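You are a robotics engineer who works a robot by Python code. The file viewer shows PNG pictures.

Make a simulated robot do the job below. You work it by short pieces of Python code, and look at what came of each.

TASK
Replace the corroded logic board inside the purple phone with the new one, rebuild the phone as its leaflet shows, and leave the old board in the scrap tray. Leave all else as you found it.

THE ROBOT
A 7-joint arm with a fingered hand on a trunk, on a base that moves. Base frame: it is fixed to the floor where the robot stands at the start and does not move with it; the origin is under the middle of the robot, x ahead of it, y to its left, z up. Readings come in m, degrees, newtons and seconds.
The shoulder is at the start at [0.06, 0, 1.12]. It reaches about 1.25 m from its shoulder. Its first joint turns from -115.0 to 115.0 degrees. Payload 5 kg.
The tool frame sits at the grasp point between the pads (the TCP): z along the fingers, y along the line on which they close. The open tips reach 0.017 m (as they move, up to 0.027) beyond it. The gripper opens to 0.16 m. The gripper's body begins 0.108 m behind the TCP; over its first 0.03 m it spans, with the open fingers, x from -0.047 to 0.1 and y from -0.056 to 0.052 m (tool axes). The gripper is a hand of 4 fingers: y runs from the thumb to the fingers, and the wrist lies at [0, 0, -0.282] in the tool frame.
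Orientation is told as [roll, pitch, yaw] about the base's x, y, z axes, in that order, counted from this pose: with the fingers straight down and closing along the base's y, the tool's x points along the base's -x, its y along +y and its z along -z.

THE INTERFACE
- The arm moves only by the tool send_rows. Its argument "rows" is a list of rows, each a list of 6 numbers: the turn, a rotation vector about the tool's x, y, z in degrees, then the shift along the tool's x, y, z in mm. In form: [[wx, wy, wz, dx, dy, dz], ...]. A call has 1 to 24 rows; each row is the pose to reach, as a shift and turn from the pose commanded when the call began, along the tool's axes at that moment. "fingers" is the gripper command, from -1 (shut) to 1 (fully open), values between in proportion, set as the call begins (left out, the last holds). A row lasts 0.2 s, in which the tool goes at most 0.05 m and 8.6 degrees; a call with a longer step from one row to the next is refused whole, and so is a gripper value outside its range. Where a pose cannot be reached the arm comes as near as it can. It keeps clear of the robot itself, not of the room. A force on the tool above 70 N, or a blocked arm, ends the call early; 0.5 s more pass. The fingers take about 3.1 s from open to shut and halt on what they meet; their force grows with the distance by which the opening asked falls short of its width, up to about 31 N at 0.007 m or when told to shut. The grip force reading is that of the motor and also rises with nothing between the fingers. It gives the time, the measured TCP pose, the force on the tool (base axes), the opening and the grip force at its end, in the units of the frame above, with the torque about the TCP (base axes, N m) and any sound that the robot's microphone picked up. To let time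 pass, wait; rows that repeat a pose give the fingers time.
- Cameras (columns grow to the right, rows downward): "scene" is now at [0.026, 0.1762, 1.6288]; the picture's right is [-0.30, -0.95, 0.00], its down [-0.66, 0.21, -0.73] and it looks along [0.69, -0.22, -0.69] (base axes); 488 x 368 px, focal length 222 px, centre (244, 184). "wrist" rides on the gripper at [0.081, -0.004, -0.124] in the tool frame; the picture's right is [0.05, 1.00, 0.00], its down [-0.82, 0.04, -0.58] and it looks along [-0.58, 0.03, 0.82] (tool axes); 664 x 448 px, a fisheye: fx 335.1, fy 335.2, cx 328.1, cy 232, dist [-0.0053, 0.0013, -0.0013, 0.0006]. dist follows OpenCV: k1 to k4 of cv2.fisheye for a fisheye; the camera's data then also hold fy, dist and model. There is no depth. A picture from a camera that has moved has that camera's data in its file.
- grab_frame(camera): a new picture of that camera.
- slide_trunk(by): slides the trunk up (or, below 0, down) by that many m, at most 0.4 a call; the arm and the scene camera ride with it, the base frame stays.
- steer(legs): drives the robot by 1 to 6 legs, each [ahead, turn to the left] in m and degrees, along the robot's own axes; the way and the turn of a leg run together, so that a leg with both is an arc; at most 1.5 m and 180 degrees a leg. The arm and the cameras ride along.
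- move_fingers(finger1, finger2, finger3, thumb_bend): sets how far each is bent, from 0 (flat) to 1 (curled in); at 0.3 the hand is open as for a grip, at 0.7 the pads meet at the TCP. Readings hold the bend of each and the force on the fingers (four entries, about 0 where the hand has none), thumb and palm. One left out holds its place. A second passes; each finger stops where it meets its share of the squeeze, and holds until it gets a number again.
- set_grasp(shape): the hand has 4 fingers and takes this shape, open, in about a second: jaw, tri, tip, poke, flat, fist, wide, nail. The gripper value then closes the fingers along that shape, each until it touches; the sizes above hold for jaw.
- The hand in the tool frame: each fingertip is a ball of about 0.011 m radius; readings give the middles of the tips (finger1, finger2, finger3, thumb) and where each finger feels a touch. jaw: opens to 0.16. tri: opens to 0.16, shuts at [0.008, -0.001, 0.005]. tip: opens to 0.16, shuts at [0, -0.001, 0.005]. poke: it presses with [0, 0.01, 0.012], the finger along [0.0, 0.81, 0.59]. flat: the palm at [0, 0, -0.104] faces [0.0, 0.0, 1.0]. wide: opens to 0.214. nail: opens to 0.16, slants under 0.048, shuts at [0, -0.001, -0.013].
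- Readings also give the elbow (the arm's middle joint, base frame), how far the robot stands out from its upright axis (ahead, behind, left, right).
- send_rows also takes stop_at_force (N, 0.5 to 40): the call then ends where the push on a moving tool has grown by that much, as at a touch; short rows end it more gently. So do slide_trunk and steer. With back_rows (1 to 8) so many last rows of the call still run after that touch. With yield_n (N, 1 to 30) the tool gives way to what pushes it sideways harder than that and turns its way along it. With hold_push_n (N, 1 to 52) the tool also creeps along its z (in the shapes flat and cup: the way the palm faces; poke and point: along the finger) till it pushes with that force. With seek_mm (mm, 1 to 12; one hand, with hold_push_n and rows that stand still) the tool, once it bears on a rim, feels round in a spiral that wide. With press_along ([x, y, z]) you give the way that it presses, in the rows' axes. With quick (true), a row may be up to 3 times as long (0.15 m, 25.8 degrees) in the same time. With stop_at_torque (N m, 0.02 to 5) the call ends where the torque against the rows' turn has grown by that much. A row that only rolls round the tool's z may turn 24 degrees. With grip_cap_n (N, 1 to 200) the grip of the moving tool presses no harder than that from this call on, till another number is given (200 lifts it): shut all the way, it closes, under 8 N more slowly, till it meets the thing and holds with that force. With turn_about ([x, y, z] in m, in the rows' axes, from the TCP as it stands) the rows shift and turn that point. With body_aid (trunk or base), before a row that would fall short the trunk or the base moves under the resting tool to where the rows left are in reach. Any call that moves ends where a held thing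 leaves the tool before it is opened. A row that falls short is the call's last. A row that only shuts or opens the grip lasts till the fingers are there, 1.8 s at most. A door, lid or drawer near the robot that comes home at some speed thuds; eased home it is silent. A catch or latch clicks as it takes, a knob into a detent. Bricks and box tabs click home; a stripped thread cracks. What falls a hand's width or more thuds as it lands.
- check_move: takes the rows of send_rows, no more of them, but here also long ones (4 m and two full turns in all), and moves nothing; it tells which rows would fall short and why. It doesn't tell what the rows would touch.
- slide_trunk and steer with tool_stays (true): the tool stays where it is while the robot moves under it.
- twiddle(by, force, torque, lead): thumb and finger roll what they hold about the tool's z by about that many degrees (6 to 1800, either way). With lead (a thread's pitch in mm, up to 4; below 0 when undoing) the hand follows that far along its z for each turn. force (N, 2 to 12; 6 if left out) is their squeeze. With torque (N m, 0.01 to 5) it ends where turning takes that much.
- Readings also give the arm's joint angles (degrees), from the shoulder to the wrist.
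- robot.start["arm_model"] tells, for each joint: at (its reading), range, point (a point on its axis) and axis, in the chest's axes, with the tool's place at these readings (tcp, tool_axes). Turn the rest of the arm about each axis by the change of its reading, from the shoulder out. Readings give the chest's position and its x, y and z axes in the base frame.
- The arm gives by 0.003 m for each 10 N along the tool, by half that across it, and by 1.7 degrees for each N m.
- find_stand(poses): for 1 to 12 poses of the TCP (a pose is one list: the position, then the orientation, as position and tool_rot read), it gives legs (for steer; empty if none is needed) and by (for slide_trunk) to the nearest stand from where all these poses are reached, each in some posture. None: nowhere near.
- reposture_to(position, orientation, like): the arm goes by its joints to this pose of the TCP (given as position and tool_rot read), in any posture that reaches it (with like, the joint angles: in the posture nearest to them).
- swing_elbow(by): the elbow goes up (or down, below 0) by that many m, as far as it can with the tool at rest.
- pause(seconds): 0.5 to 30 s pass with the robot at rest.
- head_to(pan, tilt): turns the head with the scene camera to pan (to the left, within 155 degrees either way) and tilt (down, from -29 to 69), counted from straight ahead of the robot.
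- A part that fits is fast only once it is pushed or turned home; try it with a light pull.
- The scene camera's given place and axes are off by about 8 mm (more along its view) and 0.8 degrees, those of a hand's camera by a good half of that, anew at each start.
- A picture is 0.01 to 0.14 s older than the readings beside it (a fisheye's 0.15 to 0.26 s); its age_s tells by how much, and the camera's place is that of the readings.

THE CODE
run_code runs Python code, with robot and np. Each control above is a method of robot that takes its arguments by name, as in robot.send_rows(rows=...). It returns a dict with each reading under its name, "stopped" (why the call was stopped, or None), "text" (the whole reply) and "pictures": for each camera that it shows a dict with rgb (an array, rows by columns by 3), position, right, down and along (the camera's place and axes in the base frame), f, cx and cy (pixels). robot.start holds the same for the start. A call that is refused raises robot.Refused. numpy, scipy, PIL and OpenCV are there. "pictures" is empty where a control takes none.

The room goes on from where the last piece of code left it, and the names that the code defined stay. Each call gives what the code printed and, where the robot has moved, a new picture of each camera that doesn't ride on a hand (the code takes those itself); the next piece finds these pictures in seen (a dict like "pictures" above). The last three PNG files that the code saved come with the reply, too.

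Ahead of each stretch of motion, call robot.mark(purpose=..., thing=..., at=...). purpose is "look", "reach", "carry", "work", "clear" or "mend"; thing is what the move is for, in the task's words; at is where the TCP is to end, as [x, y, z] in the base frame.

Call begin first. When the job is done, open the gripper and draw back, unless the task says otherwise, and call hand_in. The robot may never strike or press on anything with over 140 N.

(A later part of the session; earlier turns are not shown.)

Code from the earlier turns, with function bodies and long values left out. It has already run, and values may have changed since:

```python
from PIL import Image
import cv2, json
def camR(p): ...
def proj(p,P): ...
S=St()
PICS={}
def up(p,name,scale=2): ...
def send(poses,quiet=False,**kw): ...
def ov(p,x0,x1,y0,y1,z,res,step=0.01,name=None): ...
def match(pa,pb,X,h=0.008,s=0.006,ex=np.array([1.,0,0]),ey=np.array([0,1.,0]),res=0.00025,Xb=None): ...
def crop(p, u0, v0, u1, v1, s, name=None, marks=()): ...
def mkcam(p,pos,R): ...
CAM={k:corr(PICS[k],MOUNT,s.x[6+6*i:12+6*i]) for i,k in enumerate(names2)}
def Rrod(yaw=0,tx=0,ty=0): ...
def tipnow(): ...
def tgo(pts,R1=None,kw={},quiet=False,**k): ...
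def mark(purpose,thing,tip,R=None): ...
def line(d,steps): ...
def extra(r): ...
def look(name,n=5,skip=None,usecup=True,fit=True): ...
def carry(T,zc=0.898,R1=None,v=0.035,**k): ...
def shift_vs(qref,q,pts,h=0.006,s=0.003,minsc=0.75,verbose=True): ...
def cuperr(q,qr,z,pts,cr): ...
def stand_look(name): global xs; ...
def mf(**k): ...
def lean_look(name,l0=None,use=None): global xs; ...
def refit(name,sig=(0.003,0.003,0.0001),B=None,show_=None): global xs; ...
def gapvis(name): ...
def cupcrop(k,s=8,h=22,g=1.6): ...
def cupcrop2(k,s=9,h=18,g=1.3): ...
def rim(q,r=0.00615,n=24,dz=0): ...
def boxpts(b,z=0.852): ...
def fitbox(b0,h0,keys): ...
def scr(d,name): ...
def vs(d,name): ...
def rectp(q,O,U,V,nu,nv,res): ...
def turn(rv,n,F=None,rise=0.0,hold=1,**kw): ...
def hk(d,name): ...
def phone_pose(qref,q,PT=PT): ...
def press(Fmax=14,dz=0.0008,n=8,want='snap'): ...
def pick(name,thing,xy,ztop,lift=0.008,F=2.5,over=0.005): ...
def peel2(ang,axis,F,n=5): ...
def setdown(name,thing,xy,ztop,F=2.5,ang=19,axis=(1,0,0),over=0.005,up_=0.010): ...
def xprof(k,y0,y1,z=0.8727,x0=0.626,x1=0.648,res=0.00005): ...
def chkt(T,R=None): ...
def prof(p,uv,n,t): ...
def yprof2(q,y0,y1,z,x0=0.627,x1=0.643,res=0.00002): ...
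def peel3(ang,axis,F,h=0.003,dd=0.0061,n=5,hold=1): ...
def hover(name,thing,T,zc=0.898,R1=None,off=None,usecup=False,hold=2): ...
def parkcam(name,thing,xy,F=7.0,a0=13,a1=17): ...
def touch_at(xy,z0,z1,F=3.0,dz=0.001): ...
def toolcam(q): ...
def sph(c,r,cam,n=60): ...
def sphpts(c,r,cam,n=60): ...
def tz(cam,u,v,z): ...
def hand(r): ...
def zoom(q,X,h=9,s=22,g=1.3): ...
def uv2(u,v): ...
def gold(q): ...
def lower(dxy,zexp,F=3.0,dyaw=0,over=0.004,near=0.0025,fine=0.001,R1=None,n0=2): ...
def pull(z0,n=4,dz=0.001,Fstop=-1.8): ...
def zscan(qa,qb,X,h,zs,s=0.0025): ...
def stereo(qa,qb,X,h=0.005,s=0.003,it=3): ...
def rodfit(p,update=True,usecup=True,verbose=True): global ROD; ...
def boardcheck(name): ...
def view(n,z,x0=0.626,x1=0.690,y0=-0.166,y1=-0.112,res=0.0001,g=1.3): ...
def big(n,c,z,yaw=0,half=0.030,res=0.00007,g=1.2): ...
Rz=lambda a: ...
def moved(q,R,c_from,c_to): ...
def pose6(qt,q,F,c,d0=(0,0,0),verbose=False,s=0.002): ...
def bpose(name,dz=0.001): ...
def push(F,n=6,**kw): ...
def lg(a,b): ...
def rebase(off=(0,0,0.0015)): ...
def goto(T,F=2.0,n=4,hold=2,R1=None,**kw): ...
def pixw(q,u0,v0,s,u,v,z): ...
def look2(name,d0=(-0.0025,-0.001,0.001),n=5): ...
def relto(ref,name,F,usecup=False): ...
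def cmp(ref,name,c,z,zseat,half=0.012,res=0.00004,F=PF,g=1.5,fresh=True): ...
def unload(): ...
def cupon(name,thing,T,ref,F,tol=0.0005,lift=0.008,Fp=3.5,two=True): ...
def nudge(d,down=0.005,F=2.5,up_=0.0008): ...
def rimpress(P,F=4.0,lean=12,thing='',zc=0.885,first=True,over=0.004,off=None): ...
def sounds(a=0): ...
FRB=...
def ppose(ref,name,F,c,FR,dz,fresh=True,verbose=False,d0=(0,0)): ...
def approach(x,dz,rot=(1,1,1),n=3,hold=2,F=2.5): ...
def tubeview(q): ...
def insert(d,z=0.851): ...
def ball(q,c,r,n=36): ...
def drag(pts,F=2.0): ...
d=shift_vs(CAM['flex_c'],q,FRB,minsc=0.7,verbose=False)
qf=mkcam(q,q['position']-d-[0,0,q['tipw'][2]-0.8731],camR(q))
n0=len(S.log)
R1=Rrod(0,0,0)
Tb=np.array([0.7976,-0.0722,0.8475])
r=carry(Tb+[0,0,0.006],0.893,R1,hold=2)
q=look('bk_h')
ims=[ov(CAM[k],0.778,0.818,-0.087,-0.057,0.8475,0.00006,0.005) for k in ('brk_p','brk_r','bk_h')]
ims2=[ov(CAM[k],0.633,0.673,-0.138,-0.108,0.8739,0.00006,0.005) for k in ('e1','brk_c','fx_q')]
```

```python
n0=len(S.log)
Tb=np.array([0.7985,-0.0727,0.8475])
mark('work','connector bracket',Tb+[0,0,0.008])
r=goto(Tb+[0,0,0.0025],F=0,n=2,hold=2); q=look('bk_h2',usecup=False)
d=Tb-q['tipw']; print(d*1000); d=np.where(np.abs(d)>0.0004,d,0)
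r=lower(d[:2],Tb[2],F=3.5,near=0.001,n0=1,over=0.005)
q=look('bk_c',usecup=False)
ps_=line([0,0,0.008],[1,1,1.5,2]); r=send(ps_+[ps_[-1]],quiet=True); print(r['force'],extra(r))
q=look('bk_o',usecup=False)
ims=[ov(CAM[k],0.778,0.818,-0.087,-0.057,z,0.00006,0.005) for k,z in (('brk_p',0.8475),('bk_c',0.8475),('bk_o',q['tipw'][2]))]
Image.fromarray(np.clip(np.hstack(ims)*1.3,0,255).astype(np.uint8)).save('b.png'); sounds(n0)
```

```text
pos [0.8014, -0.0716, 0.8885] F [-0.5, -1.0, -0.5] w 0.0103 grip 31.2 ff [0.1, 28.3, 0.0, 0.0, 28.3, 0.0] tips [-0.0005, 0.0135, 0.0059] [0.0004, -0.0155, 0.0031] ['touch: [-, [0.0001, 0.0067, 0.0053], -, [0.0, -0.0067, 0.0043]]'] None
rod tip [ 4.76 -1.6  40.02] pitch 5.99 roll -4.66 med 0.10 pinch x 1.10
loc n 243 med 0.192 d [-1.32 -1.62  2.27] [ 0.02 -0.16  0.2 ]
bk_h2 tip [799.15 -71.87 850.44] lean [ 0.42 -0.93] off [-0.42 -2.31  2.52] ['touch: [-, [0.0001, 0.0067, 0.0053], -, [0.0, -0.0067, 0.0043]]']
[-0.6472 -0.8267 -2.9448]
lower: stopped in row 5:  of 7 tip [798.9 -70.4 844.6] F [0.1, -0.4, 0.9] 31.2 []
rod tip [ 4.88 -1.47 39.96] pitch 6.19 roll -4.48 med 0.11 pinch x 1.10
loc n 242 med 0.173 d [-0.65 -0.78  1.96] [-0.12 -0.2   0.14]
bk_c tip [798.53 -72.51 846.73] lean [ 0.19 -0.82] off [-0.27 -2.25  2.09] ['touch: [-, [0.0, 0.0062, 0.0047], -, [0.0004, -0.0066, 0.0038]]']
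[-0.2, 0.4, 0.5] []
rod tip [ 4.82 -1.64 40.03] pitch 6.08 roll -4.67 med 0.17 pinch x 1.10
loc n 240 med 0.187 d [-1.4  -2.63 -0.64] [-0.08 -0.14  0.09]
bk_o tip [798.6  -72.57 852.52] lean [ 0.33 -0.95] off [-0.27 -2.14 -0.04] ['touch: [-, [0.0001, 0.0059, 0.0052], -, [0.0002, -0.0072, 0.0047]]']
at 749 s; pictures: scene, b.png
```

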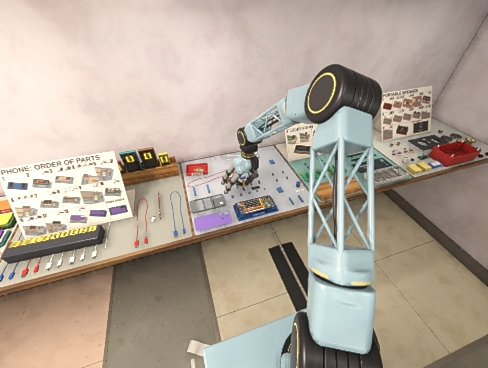

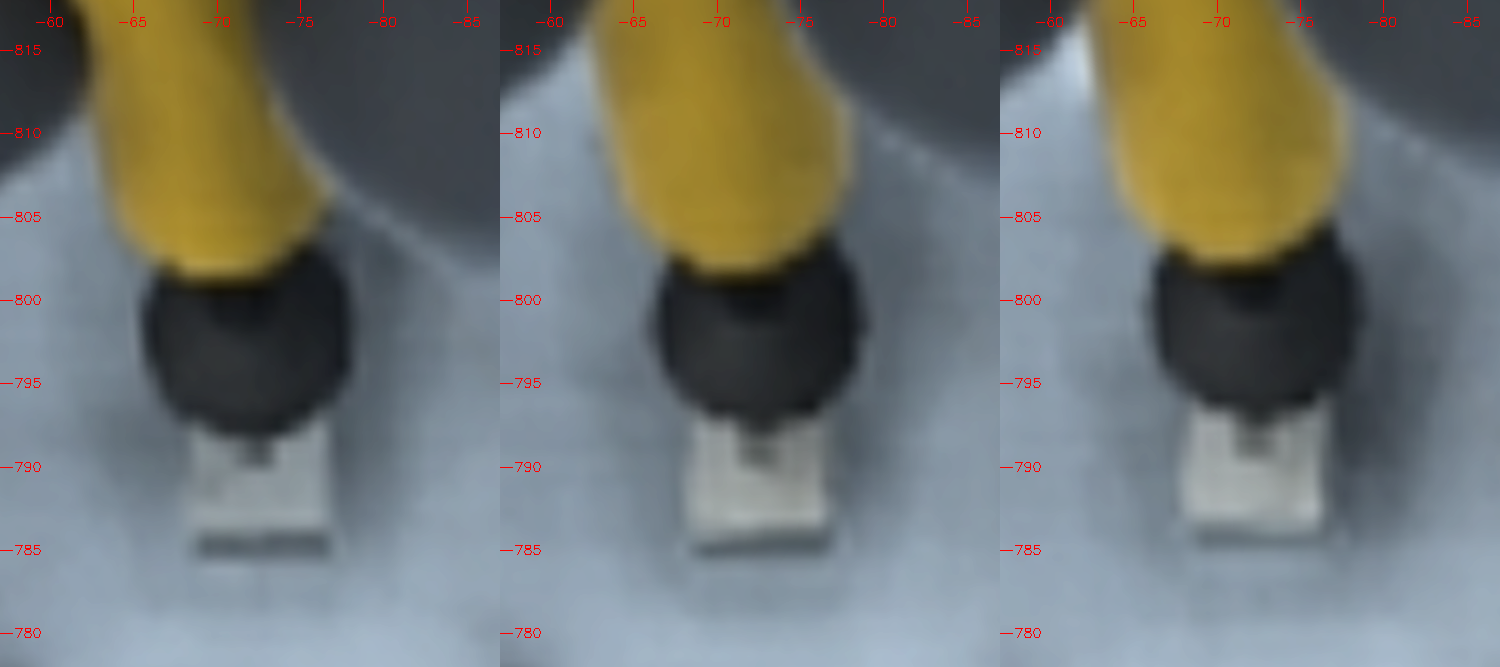

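```python
n0=len(S.log)
Ts=np.array([0.6537,-0.1233,0.8739]); R1=Rrod(0,0.5,0)
mark('carry','connector bracket',Ts,R1)
S.p=S.p+[0,0,-0.002]; S.off=np.array([0.0006,-0.0022,0.002])
r=carry(Ts+[0,0,0.005],0.893,R1,hold=2); print(r['force'],r['stopped'],extra(r))
qf,t=cmp('brk_c','bk_ph',(0.650,-0.1233),0.8739,0.8739,half=(0.016,0.012),F=FRB,g=1.3)
up(CAM['bk_ph'],'b.png',2); sounds(n0)
```

```text
[-0.2, 0.1, 0.0] None []
rod tip [ 5.01 -0.29 40.1 ] pitch 6.37 roll -3.23 med 0.24 pinch x 1.10
loc n 163 med 0.147 d [ 0.67 -2.98  0.41] [-0.1  -0.12  0.18]
bk_ph tip [ 653.97 -122.06  880.15] lean [-0.42  1.94] off [ 1.05 -2.31  3.22] ['touch: [-, [-0.0003, 0.0069, 0.0051], -, [-0.0001, -0.0068, 0.0029]]']
   in frame of brk_c [ 653.79 -122.37  880.15] d [0.18 0.32 0.  ]
at 752 s; pictures: scene, a.png, b.png
```

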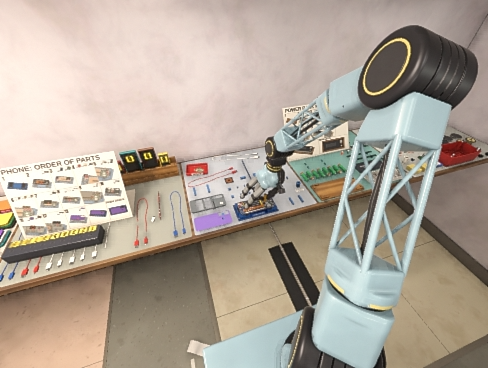

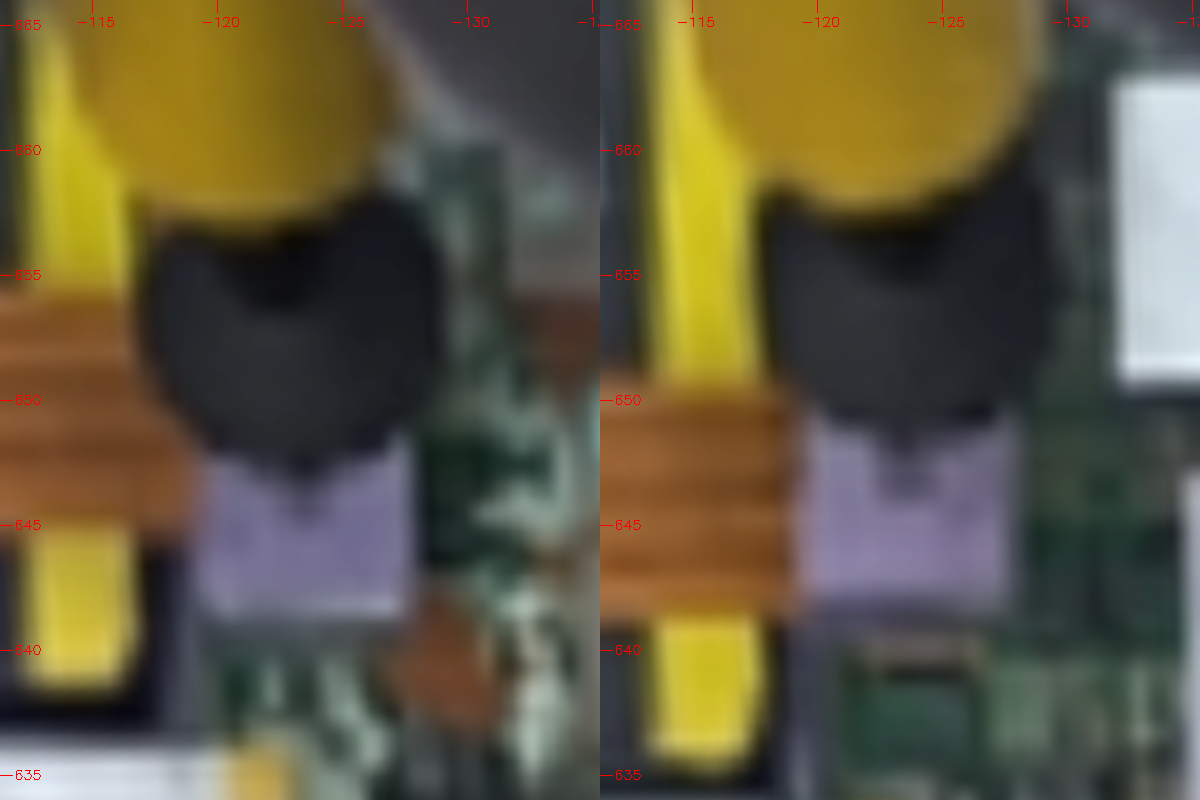

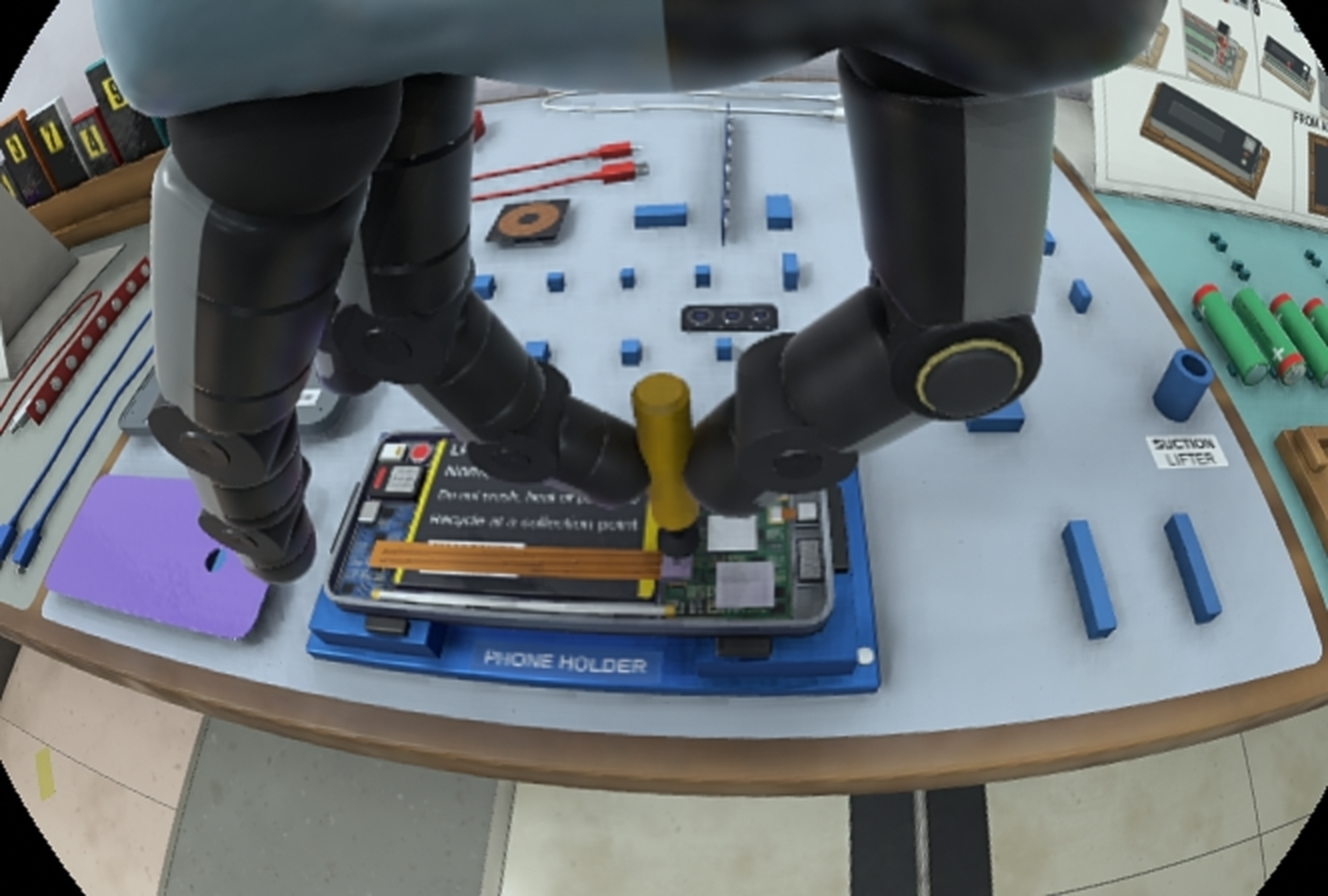

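```python
n0=len(S.log)
ROD=PICS['bk_o']['rod'].copy(); S.tip=PICS['bk_o']['tip'].copy(); S.ax=PICS['bk_o']['ax'].copy()
q=look('bk_ph2',fit=False)
r=lower((-0.0004,0.0),0.8742,F=2.0,near=0.002,n0=2,over=0.004)
q=look('bk_p',fit=False)
qf,t=cmp('brk_c','bk_p',(0.650,-0.1233),0.8739,0.8739,half=(0.016,0.012),F=FRB,g=1.3,fresh=False); sounds(n0)
```

```text
loc n 163 med 0.168 d [ 0.67 -3.14  0.38] [-0.08 -0.13  0.19]
bk_ph2 tip [ 654.17 -123.5   880.1 ] lean [-0.12  0.54] off [ 1.07 -2.4   3.2 ] ['touch: [-, [-0.0003, 0.0069, 0.0051], -, [-0.0001, -0.0068, 0.0029]]']
lower: stopped in row 8:  of 8 tip [ 652.7 -121.1  871.9] F [0.9, 0.3, 0.0] 31.1 ['heard: pop']
loc n 166 med 0.141 d [ 1.31 -0.3   2.16] [-0.01  0.01  0.05]
bk_p tip [ 654.16 -122.51  873.41] lean [-0.28  0.6 ] off [ 1.46 -1.41  1.51] ['touch: [-, [0.0003, 0.0056, 0.0042], -, [-0.0012, -0.007, 0.0039]]']
   in frame of brk_c [ 653.85 -122.89  873.41] d [0.32 0.38 0.  ]
459 753.7 ['heard: pop']
at 754 s; pictures: scene, a.png
```

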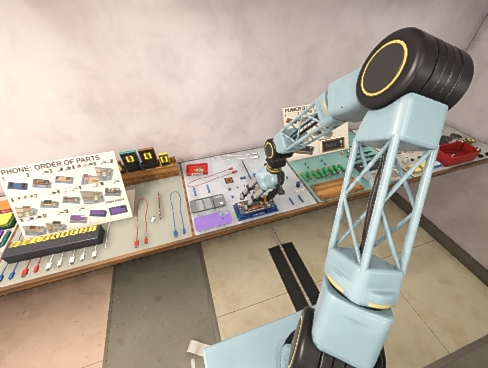

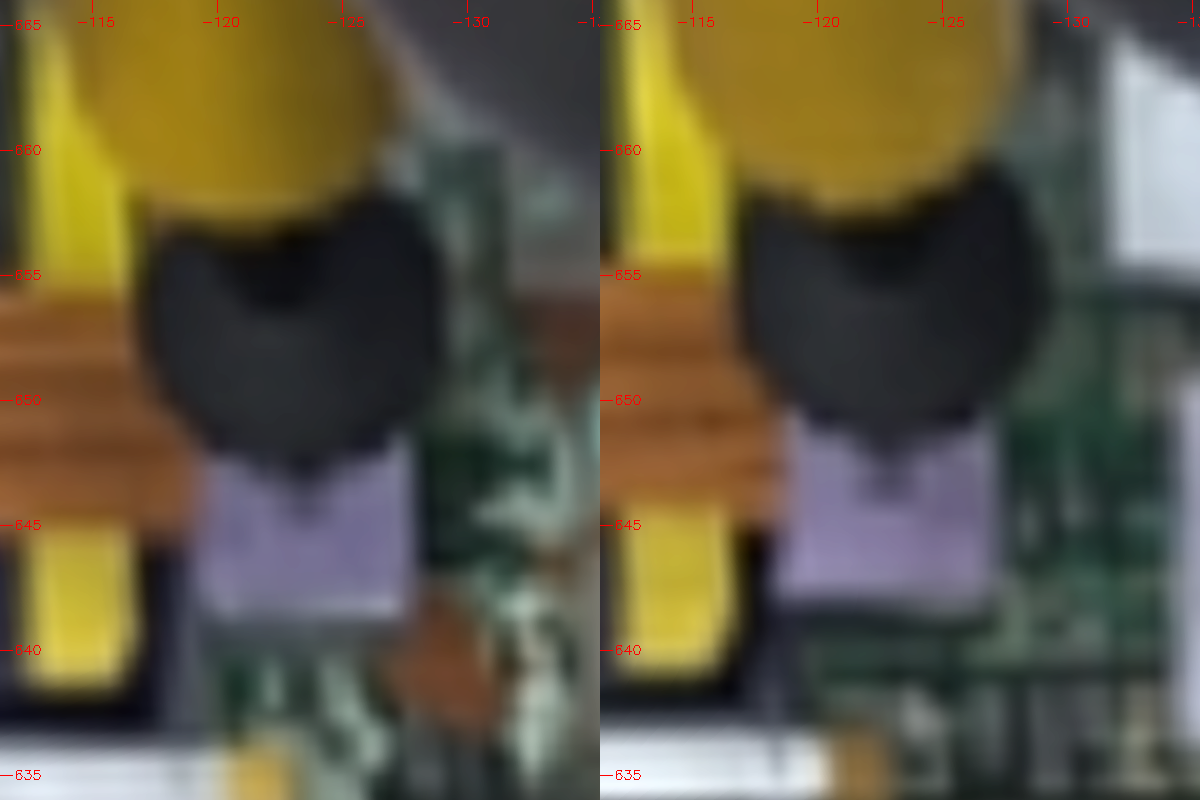

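```python
qa=CAM['bk_ph2']; qb=CAM['bk_p']
d=shift_vs(qa,qb,FRB,minsc=0.7); print('frame',np.round(d*1000,2))
feats={'flex end':(0.6497,-0.023,0.8731,0.006),'flex/yellow':(0.645,-0.114,0.873,0.003),'flex mid':(0.645,-0.08,0.8731,0.003),
'batt corner':(0.640,-0.034,0.8725,0.003),'batt corner2':(0.6395,-0.1145,0.8725,0.0025),'batt text':(0.664,-0.06,0.8725,0.005),'batt text2':(0.675,-0.08,0.8725,0.005),
'chip1':(0.638,-0.137,0.872,0.003),'chip1b':(0.650,-0.149,0.872,0.003),'chip2':(0.656,-0.145,0.872,0.003),'coax f':(0.6356,-0.1218,0.872,0.002),'coax r':(0.6354,-0.027,0.872,0.002)}
for k,f_ in feats.items():
    Y,sc=match(qa,qb,np.array(f_[:3]),f_[3],0.003,res=0.0001); print(k,np.round((Y-f_[:3]-d)[:2]*1000,2),round(float(sc),2))
qb2=mkcam(qb,qb['position']-d,camR(qb))
ims=[ov(k,0.628,0.678,-0.165,-0.012,0.8728,0.0001,0.005) for k in (qa,qb2)]
Image.fromarray(np.clip(np.vstack(ims)*1.3,0,255).astype(np.uint8)).save('a.png')
print(S.log[-1][2]['text'])
```

```text
[ 652. -162.  872.] [-0.1   0.06] 0.88
    [ 634.  -166.   873.5] [0.02 0.19] 0.96
    [ 669.7 -162.   872. ] [-0.19  0.15] 0.87
    [650. -20. 870.] [3. 3.] -1.0
    [633.  -10.  873.5] [0.53 0.63] 0.97
    [624.5 -30.  870. ] [0.62 1.18] 0.9
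    [ 691.2 -154.7  873. ] [3. 3.] -1.0
frame [0.02 0.19 0.  ]
flex end [2.98 2.81] -1.0
flex/yellow [0.87 0.09] 0.95
flex mid [1.73 1.9 ] 0.95
batt corner [0.39 0.48] 0.95
batt corner2 [0.28 0.07] 0.98
batt text [0.26 0.69] 0.86
batt text2 [-0.11  0.49] 0.68
chip1 [ 0.15 -0.14] 0.98
chip1b [0.07 0.06] 0.99
chip2 [-0.21 -0.14] 0.99
coax f [ 0.17 -0.04] 0.85
coax r [0.5  0.51] 0.94
clock: 753.7
position: [0.6544, -0.1244, 0.9122]
tool_rot: [5.1, -5.9, -0.2]
force: [0.9, 0.3, 0.0]
ft_torque: [-0.01, -0.05, 0.01]
width: 0.0103
finger_force: 31.1
shape: tip
bend: [0.25, 0.69, 0.26, 0.67]
finger forces: [0.0, 28.4, 0.1, 0.0, 28.7, 0.1]
fingertips: [[0.0299, 0.0973, 0.0039], [-0.0005, 0.0135, 0.0059], [-0.0305, 0.0964, 0.0048], [0.0004, -0.0155, 0.0031]]
touch: [-, [0.0003, 0.0056, 0.0042], -, [-0.0012, -0.007, 0.0039]]
joint angles: [42.4, 33.6, 34.3, 114.9, -21.5, 33.6, -86.0]
elbow: [0.3007, -0.1863, 1.5198]
joints allow a turn about the tool's z of: [330.0, -120.0]
trunk travel left (down, up): [-0.478, 0.512]
robot x, y, heading: [0.0044, 0.0024, 0.1]
stands out: [0.697, 0.31, 0.35, 0.35]
chest position: [-0.0, 0.0022, 1.1234]
chest axes: [[1.0, 0.0, 0.0], [0.0, 1.0, 0.0], [0.0, 0.0, 1.0]]
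head pan, tilt: [-17.7, 43.5]
heard: pop
stopped in row 8: the force on the tool changed by as much as was asked; the commanded pose now lies on the row's line, as far along as the tool got
at 754 s; pictures: a.png
```

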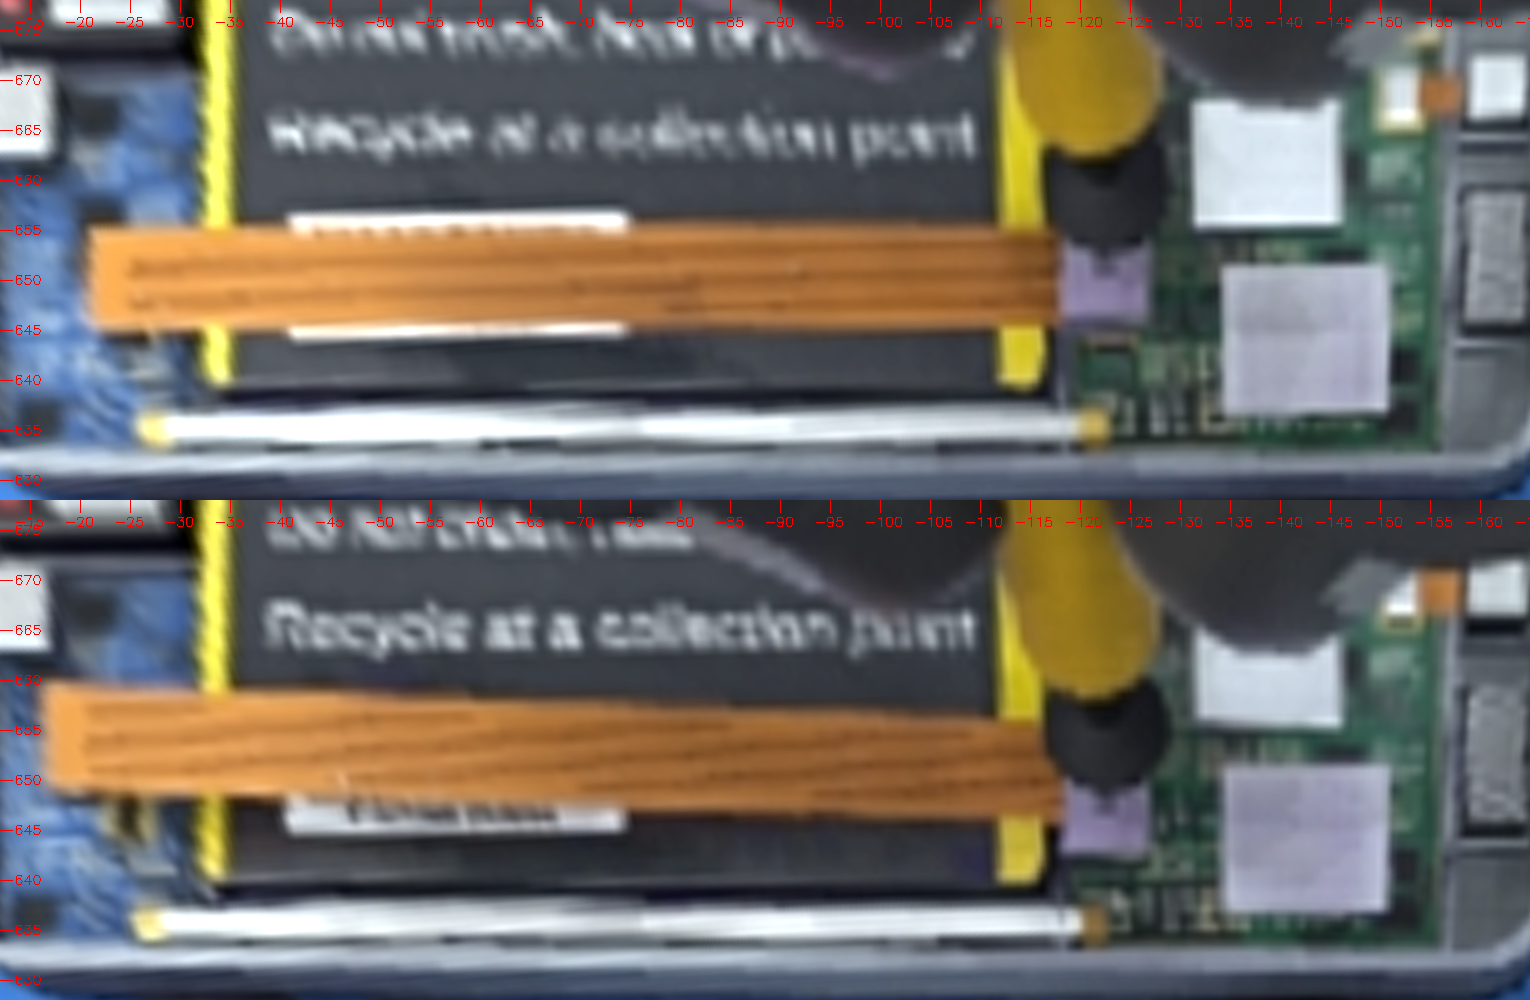

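```python
def vplane(q,y,x0,x1,z0,z1,res):
    xs=np.arange(x0,x1,res); zs=np.arange(z1,z0,-res); X,Z=np.meshgrid(xs,zs); P=np.stack([X,np.full_like(X,y),Z],-1).reshape(-1,3)
    uv=proj(q,P).reshape(len(zs),len(xs),2).astype(np.float32)
    im=cv2.remap(q['rgb'],uv[...,0],uv[...,1],cv2.INTER_CUBIC); im=np.ascontiguousarray(im)
    for x in np.arange(np.ceil(x0/0.005)*0.005,x1,0.005): 
        u=int((x-x0)/res); cv2.line(im,(u,0),(u,10),(255,0,0),1); cv2.putText(im,'%d'%round(x*1000),(u-12,24),0,0.4,(255,0,0))
    for z in np.arange(np.ceil(z0/0.002)*0.002,z1,0.002):
        v=int((z1-z)/res); cv2.line(im,(0,v),(10,v),(255,0,0),1); cv2.putText(im,'%d'%round(z*1000),(12,v+4),0,0.4,(255,0,0))
    return im
ims=[vplane(CAM[k],-0.077,0.780,0.818,0.838,0.854,0.00004) for k in ('cx_ph','cx_r','fx_h')]
Image.fromarray(np.vstack(ims)).save('a.png')
ims=[ov(CAM[k],0.632,0.674,-0.134,-0.112,0.871,0.00005,0.005) for k in ('cx_ph','cx_r','bt_q')]
Image.fromarray(np.clip(np.hstack(ims)*1.3,0,255).astype(np.uint8)).save('b.png')
```

```text
at 754 s; pictures: a.png, b.png
```

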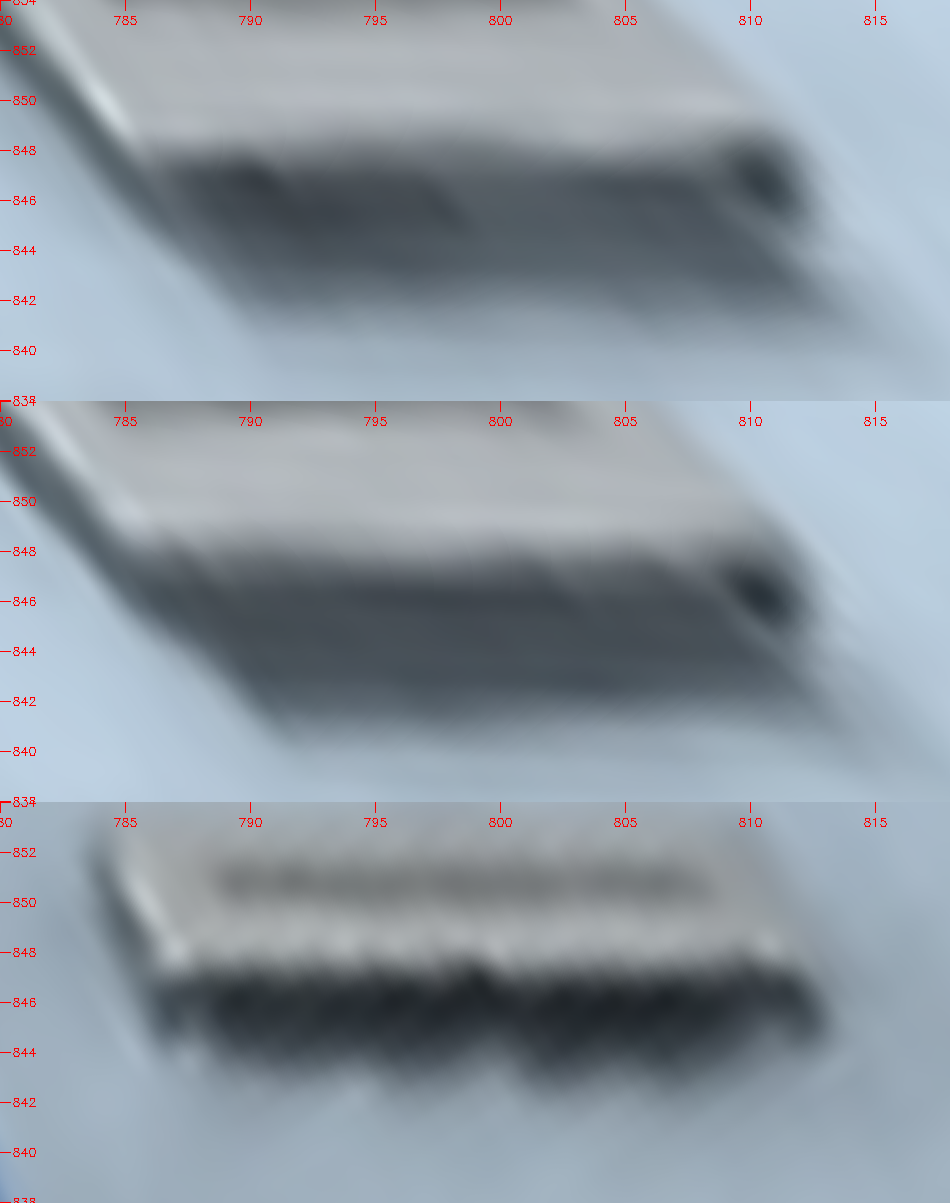

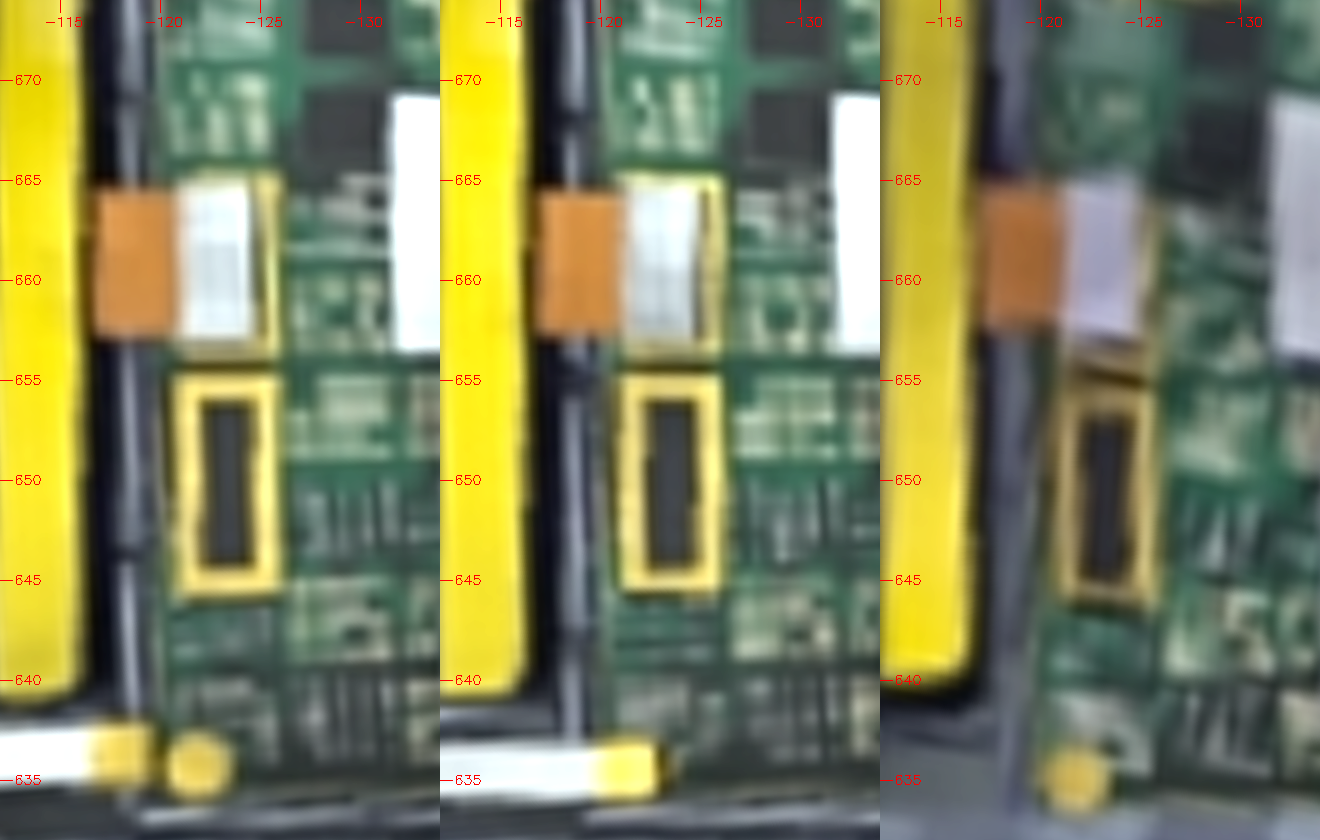

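```python
n0=len(S.log)
mark('mend','orange flex cable',tipnow()+S.off+[0,0,0.008])
ps_=line([0,0,0.009],[1,1,1.5,2]); r=send(ps_+[ps_[-1]],quiet=True); print(r['force'],extra(r))
q=look('bk_u',fit=False)
qa=CAM['bk_ph2']; qb=q
d=shift_vs(qa,qb,FRB,minsc=0.7,verbose=False); print('frame',np.round(d*1000,2))
for k,f_ in feats.items():
    Y,sc=match(qa,qb,np.array(f_[:3]),f_[3],0.003,res=0.0001); print(k,np.round((Y-f_[:3]-d)[:2]*1000,2),round(float(sc),2))
qb2=mkcam(qb,qb['position']-d,camR(qb))
ims=[ov(k,0.628,0.678,-0.165,-0.012,0.8728,0.0001,0.005) for k in (qa,qb2)]
Image.fromarray(np.clip(np.vstack(ims)*1.3,0,255).astype(np.uint8)).save('a.png'); sounds(n0)
```

```text
[-0.8, 0.6, 0.5] []
loc n 165 med 0.163 d [ 0.39 -2.21  1.5 ] [ 0.04 -0.2   0.2 ]
bk_u tip [ 653.59 -124.21  882.13] lean [-0.12  0.63] off [ 0.89 -3.11  1.23] ['touch: [-, [-0.0001, 0.0064, 0.0047], -, [-0.001, -0.0064, 0.0033]]']
frame [ 0.23 -0.18  0.  ]
flex end [0.7  0.76] 0.93
flex/yellow [ 0.41 -0.12] 0.98
flex mid [0.65 1.41] 0.98
batt corner [0.2  0.01] 0.94
batt corner2 [-0.42 -0.17] 0.98
batt text [-0.38  0.23] 0.87
batt text2 [-0.19  0.24] 0.91
chip1 [ 0.04 -0.26] 0.98
chip1b [-0.5  -0.03] 0.99
chip2 [-0.7  0. ] 0.99
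coax f [-0.46  0.09] 0.95
coax r [0.01 0.13] 0.94
at 755 s; pictures: scene, a.png
```

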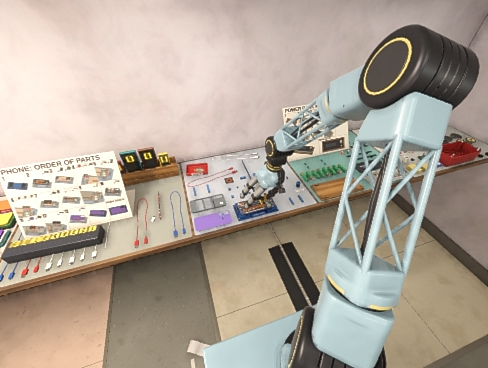

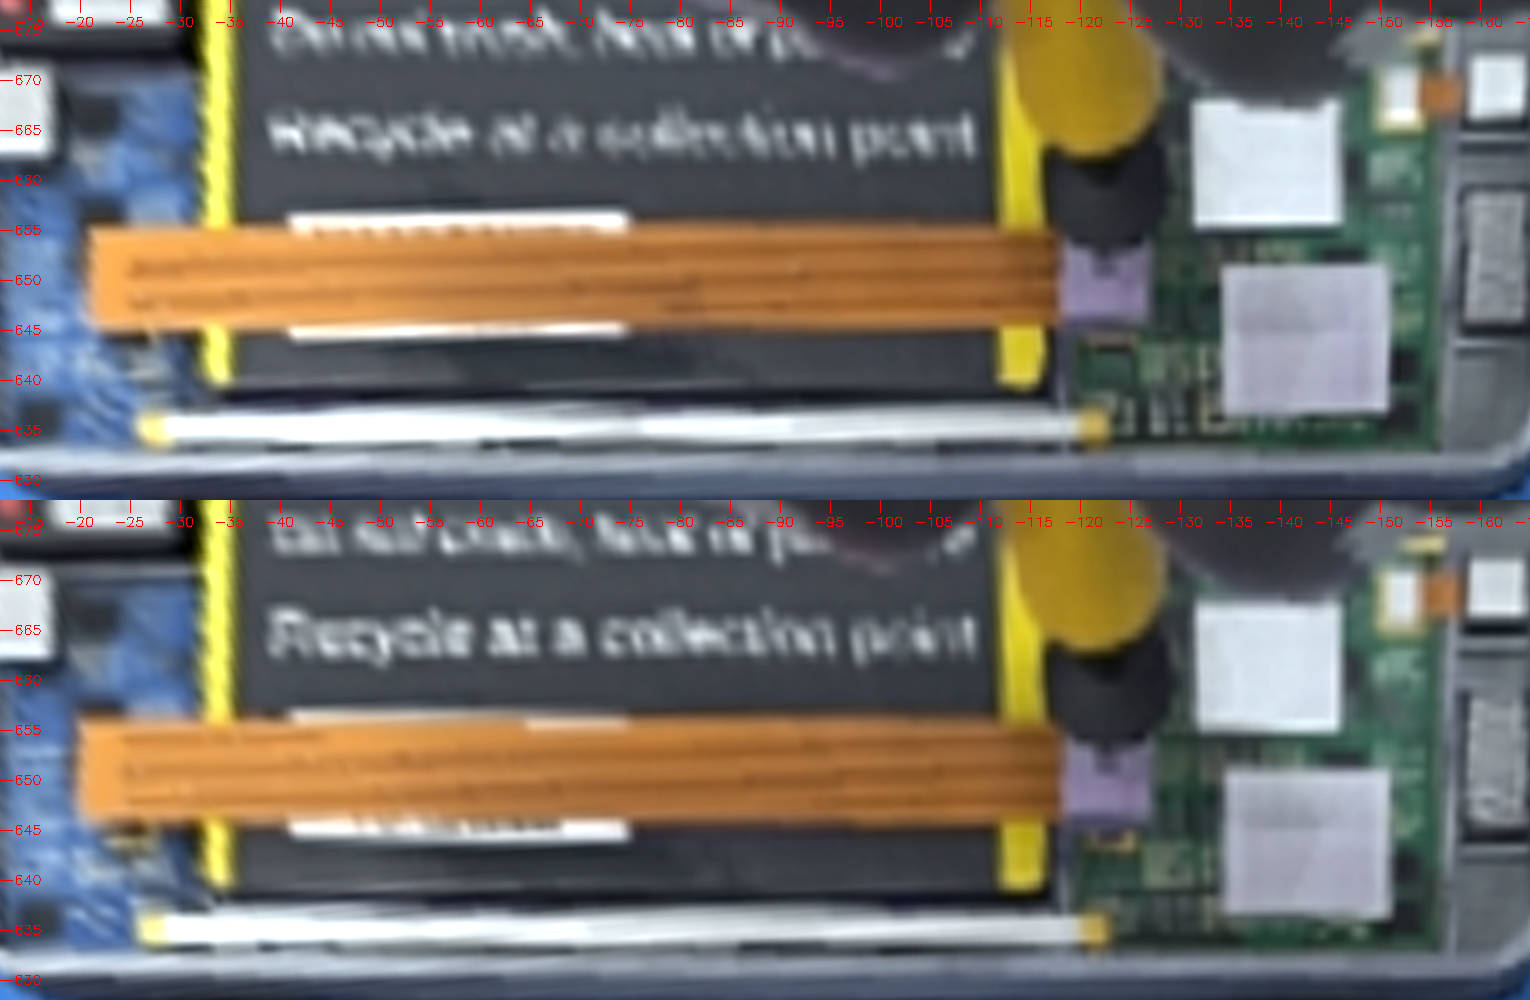

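```python
n0=len(S.log)
Tp=np.array([0.6612,-0.0734,0.8764])
mark('mend','orange flex cable',Tp)
S.off=np.array([0.0009,-0.0022,0.0014])
r=tgo([Tp+[0,0,0.005]-S.off],None,v=0.02,quiet=True,hold=0)
r=lower((0,0),Tp[2],F=3.0,near=0.002,n0=1,over=0.004)
q=look('bk_fp',fit=False); crop(q,220,220,460,330,6,'a.png'); sounds(n0)
```

```text
lower: stopped in row 6:  of 8 tip [660.3 -71.2 876.9] F [0.0, -1.5, 1.0] 31.2 ['heard: snap']
loc n 218 med 0.155 d [ 0.25 -2.98  1.01] [ 0.05 -0.25  0.29]
bk_fp tip [661.21 -74.09 876.25] lean [-0.01  0.64] off [ 0.91 -2.89 -0.64] ['touch: [-, [0.0001, 0.0057, 0.0054], -, [0.0003, -0.0065, 0.0048]]']
462 758.0 ['heard: snap']
at 758 s; pictures: scene, a.png
```

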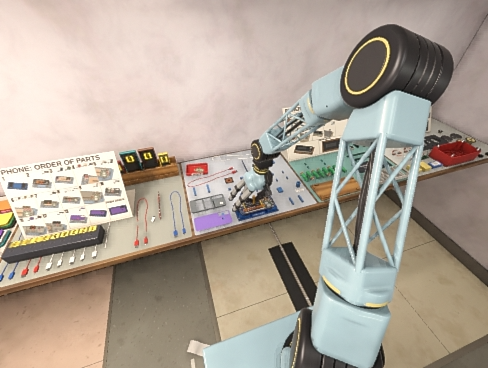

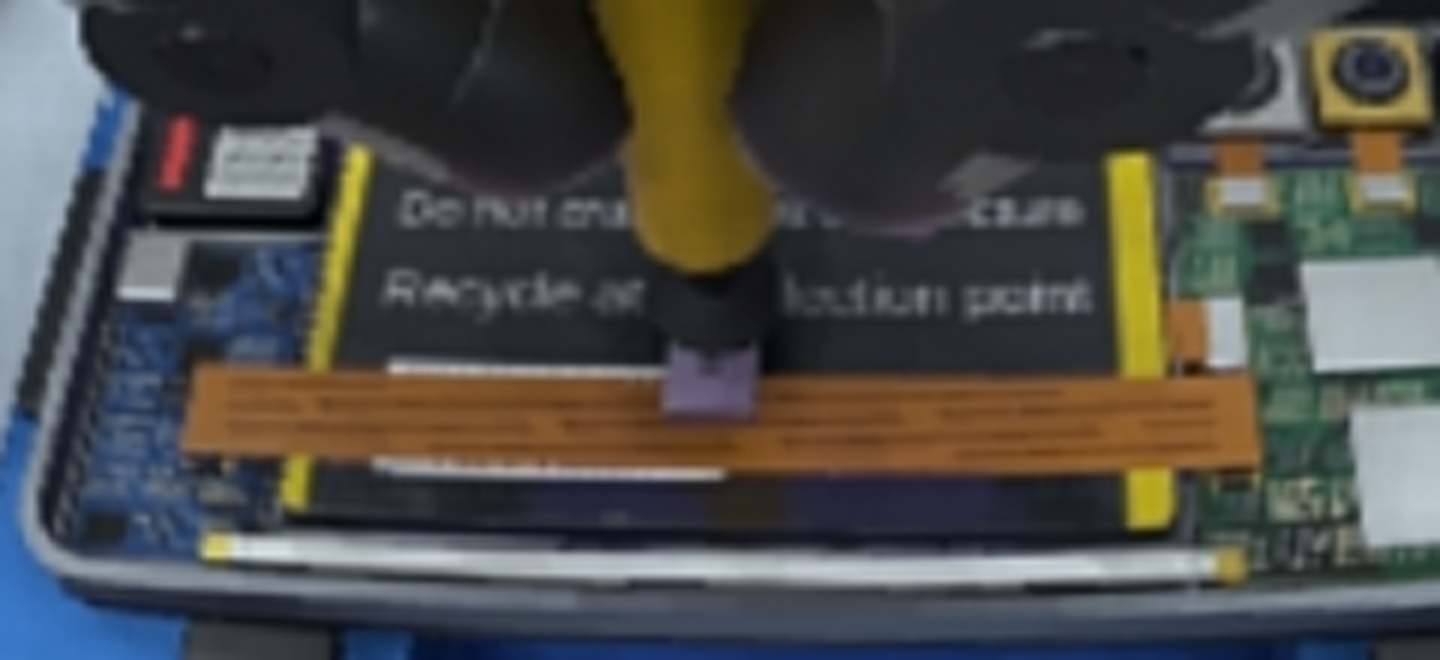

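```python
n0=len(S.log)
for i,l in enumerate(S.log):
    if 'hold_push_n' in l[1] and l[2]['clock']<330: print(i,l[2]['clock'],l[1],l[2]['position'],l[2]['tool_rot'],l[2]['force'],extra(l[2]))
Ts=np.array([0.6534,-0.1233,0.8737]); R1=Rrod(0,0,1.0)
mark('carry','connector bracket',Ts,R1)
S.p=S.p+[0,0,-0.002]; S.off=np.array([0.001,-0.0022,0.0018])
r=carry(Ts+[0,0,0.0045],0.883,R1,hold=2,v=0.02); print(r['force'],r['stopped'],extra(r))
q=look('bk_ph3',fit=False)
qf,t=cmp('brk_c','bk_ph3',(0.650,-0.1233),0.8739,0.8736,half=(0.016,0.012),F=FRB,g=1.3,fresh=False); sounds(n0)
```

```text
37 62.7 {'hold_push_n': 2.5} [0.8049, -0.146, 0.8822] [16.4, 0.1, -0.1] [0.0, -0.3, 3.5] []
40 66.4 {'hold_push_n': 2.5} [0.8055, -0.1507, 0.8825] [23.2, 0.2, -0.1] [-0.1, -0.6, 0.6] []
49 82.8 {'hold_push_n': 2.5} [0.8927, -0.0327, 0.8855] [23.8, 0.3, 0.1] [-0.7, -0.9, 3.4] []
56 95.5 {'hold_push_n': 4.5} [0.8003, -0.1041, 0.8775] [24.5, -0.3, -0.4] [0.5, -0.9, 7.0] []
117 178.9 {'hold_push_n': 2.5} [0.6813, -0.1329, 0.9079] [5.4, 20.6, -0.3] [0.6, 0.0, 5.1] []
169 254.4 {'hold_push_n': 3.0} [0.8316, -0.1238, 0.8865] [4.9, -6.8, -48.3] [0.1, 0.0, 2.2] []
198 287.5 {'hold_push_n': 2.5} [0.7619, 0.0886, 0.8899] [24.3, -5.4, -2.5] [-0.4, -0.7, 3.9] []
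206 301.9 {'hold_push_n': 6.0} [0.8129, -0.0719, 0.8799] [5.1, 13.9, -0.2] [1.5, -1.3, 7.3] []
213 314.8 {'hold_push_n': 3.5} [0.8136, -0.3048, 0.8874] [24.9, -5.0, -2.2] [0.0, -0.3, 4.3] []
[-0.9, 0.3, 0.0] None []
loc n 162 med 0.182 d [ 0.36 -2.63  1.92] [-0.08 -0.17  0.29]
bk_ph3 tip [ 653.83 -123.03  877.59] lean [-0.67  0.36] off [ 1.43 -1.93  1.19] ['touch: [-, [0.0001, 0.0055, 0.0051], -, [-0.0013, -0.0065, 0.0038]]']
   in frame of brk_c [ 653.96 -122.62  877.59] d [-0.13 -0.41  0.  ]
at 760 s; pictures: scene, a.png
```

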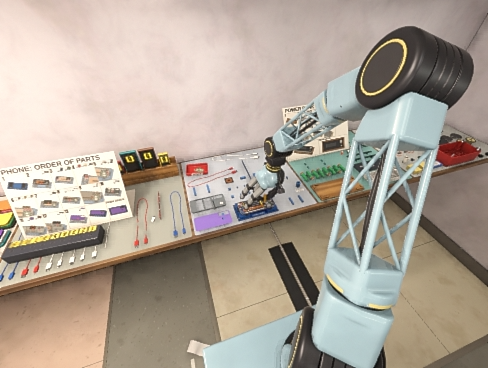

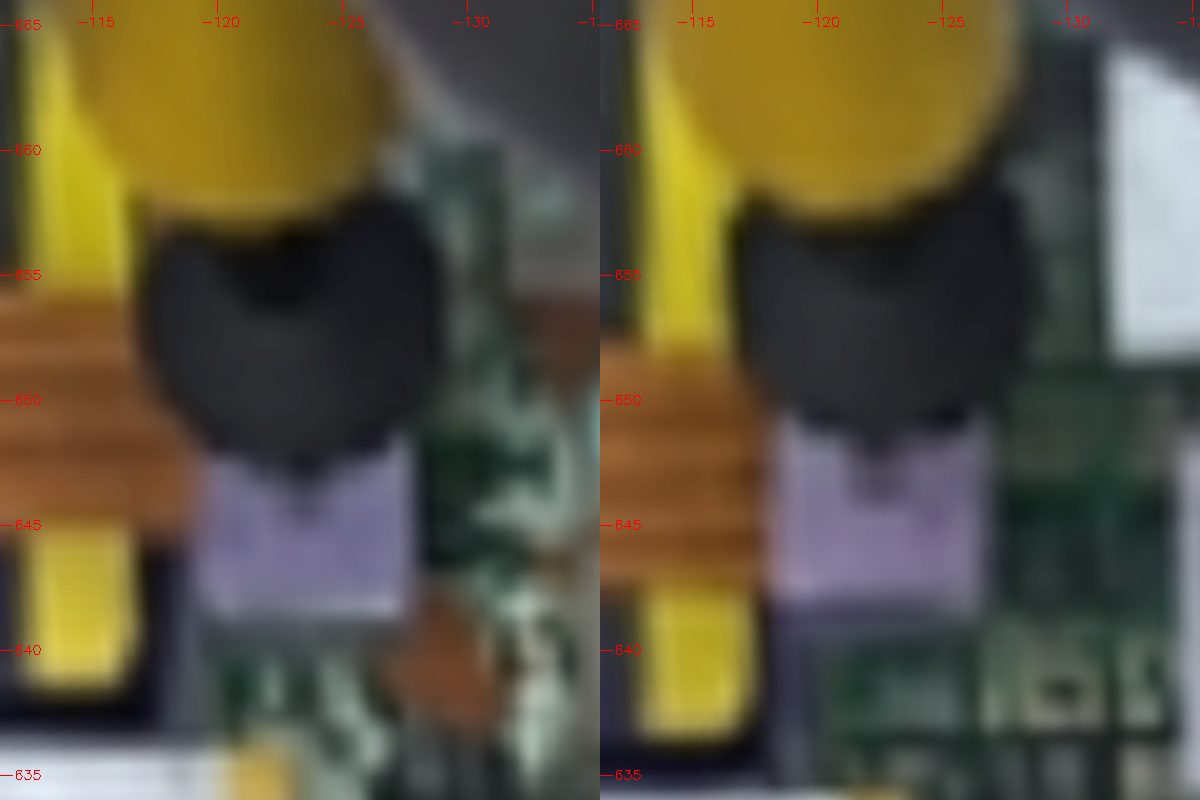

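```python
FN=[(0.640,-0.1145,0.8725,0.0025),(0.6335,-0.125,0.8735,0.004),(0.6335,-0.15,0.8735,0.004),(0.634,-0.166,0.8735,0.005),(0.6697,-0.162,0.872,0.004),(0.6445,-0.1135,0.873,0.002),(0.6235,-0.143,0.87,0.005)]
d=shift_vs(CAM['brk_c'],CAM['bk_ph3'],FN,minsc=0.7); print(d*1000)
d=shift_vs(CAM['brk_c'],CAM['bk_p'],FN,minsc=0.7); print(d*1000)
```

```text
[ 640.  -114.5  872.5] [-0.17 -0.49] 0.99
    [ 633.5 -125.   873.5] [-0.22  0.44] 0.69
    [ 633.5 -150.   873.5] [-0.33 -0.6 ] 0.87
    [ 634.  -166.   873.5] [ 0.   -0.35] 0.97
    [ 669.7 -162.   872. ] [-0.37 -2.01] 0.41
    [ 644.5 -113.5  873. ] [-0.35 -0.42] 0.98
    [ 623.5 -143.   870. ] [ 0.06 -1.74] 0.95
[-0.1703 -0.4928  0.    ]
    [ 640.  -114.5  872.5] [0.67 0.47] 0.99
    [ 633.5 -125.   873.5] [0.5  1.77] 0.67
    [ 633.5 -150.   873.5] [0.39 0.28] 0.88
    [ 634.  -166.   873.5] [0.32 0.36] 0.97
    [ 669.7 -162.   872. ] [ 0.01 -1.19] 0.44
    [ 644.5 -113.5  873. ] [1.02 0.42] 0.99
    [ 623.5 -143.   870. ] [0.55 2.1 ] 0.96
[0.5451 0.4242 0.    ]
at 760 s; pictures: none, as the robot has not moved
```

```python
n0=len(S.log)
T=np.array([0.6535,-0.1235,0.8748])+[-0.00017,-0.00045,0]
r=goto(T,F=1.5,n=4,hold=1)
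q=look('bk_ph4',fit=False)
FN=[FN[i] for i in (0,2,3,5)]
qf,t=cmp('brk_c','bk_ph4',(0.650,-0.1233),0.8739,0.8736,half=(0.016,0.012),F=FN,g=1.3,fresh=False); sounds(n0)
```

```text
pos [0.6544, -0.1222, 0.9132] F [-0.1, -0.9, 0.0] w 0.0103 grip 30.9 ff [0.1, 28.4, 0.1, 0.0, 28.4, 0.1] tips [-0.0005, 0.0135, 0.0059] [0.0004, -0.0155, 0.0031] ['touch: [-, [0.0, 0.0058, 0.0047], -, [0.0002, -0.007, 0.0034]]'] None
loc n 168 med 0.169 d [ 1.42 -3.16  1.29] [0.05 0.05 0.21]
bk_ph4 tip [ 653.16 -123.11  875.58] lean [-0.83  0.34] off [ 1.26 -1.09  1.97] ['touch: [-, [0.0, 0.0058, 0.0047], -, [0.0002, -0.007, 0.0034]]']
   in frame of brk_c [ 652.82 -122.99  875.58] d [ 0.34 -0.12  0.  ]
at 761 s; pictures: scene, a.png
```

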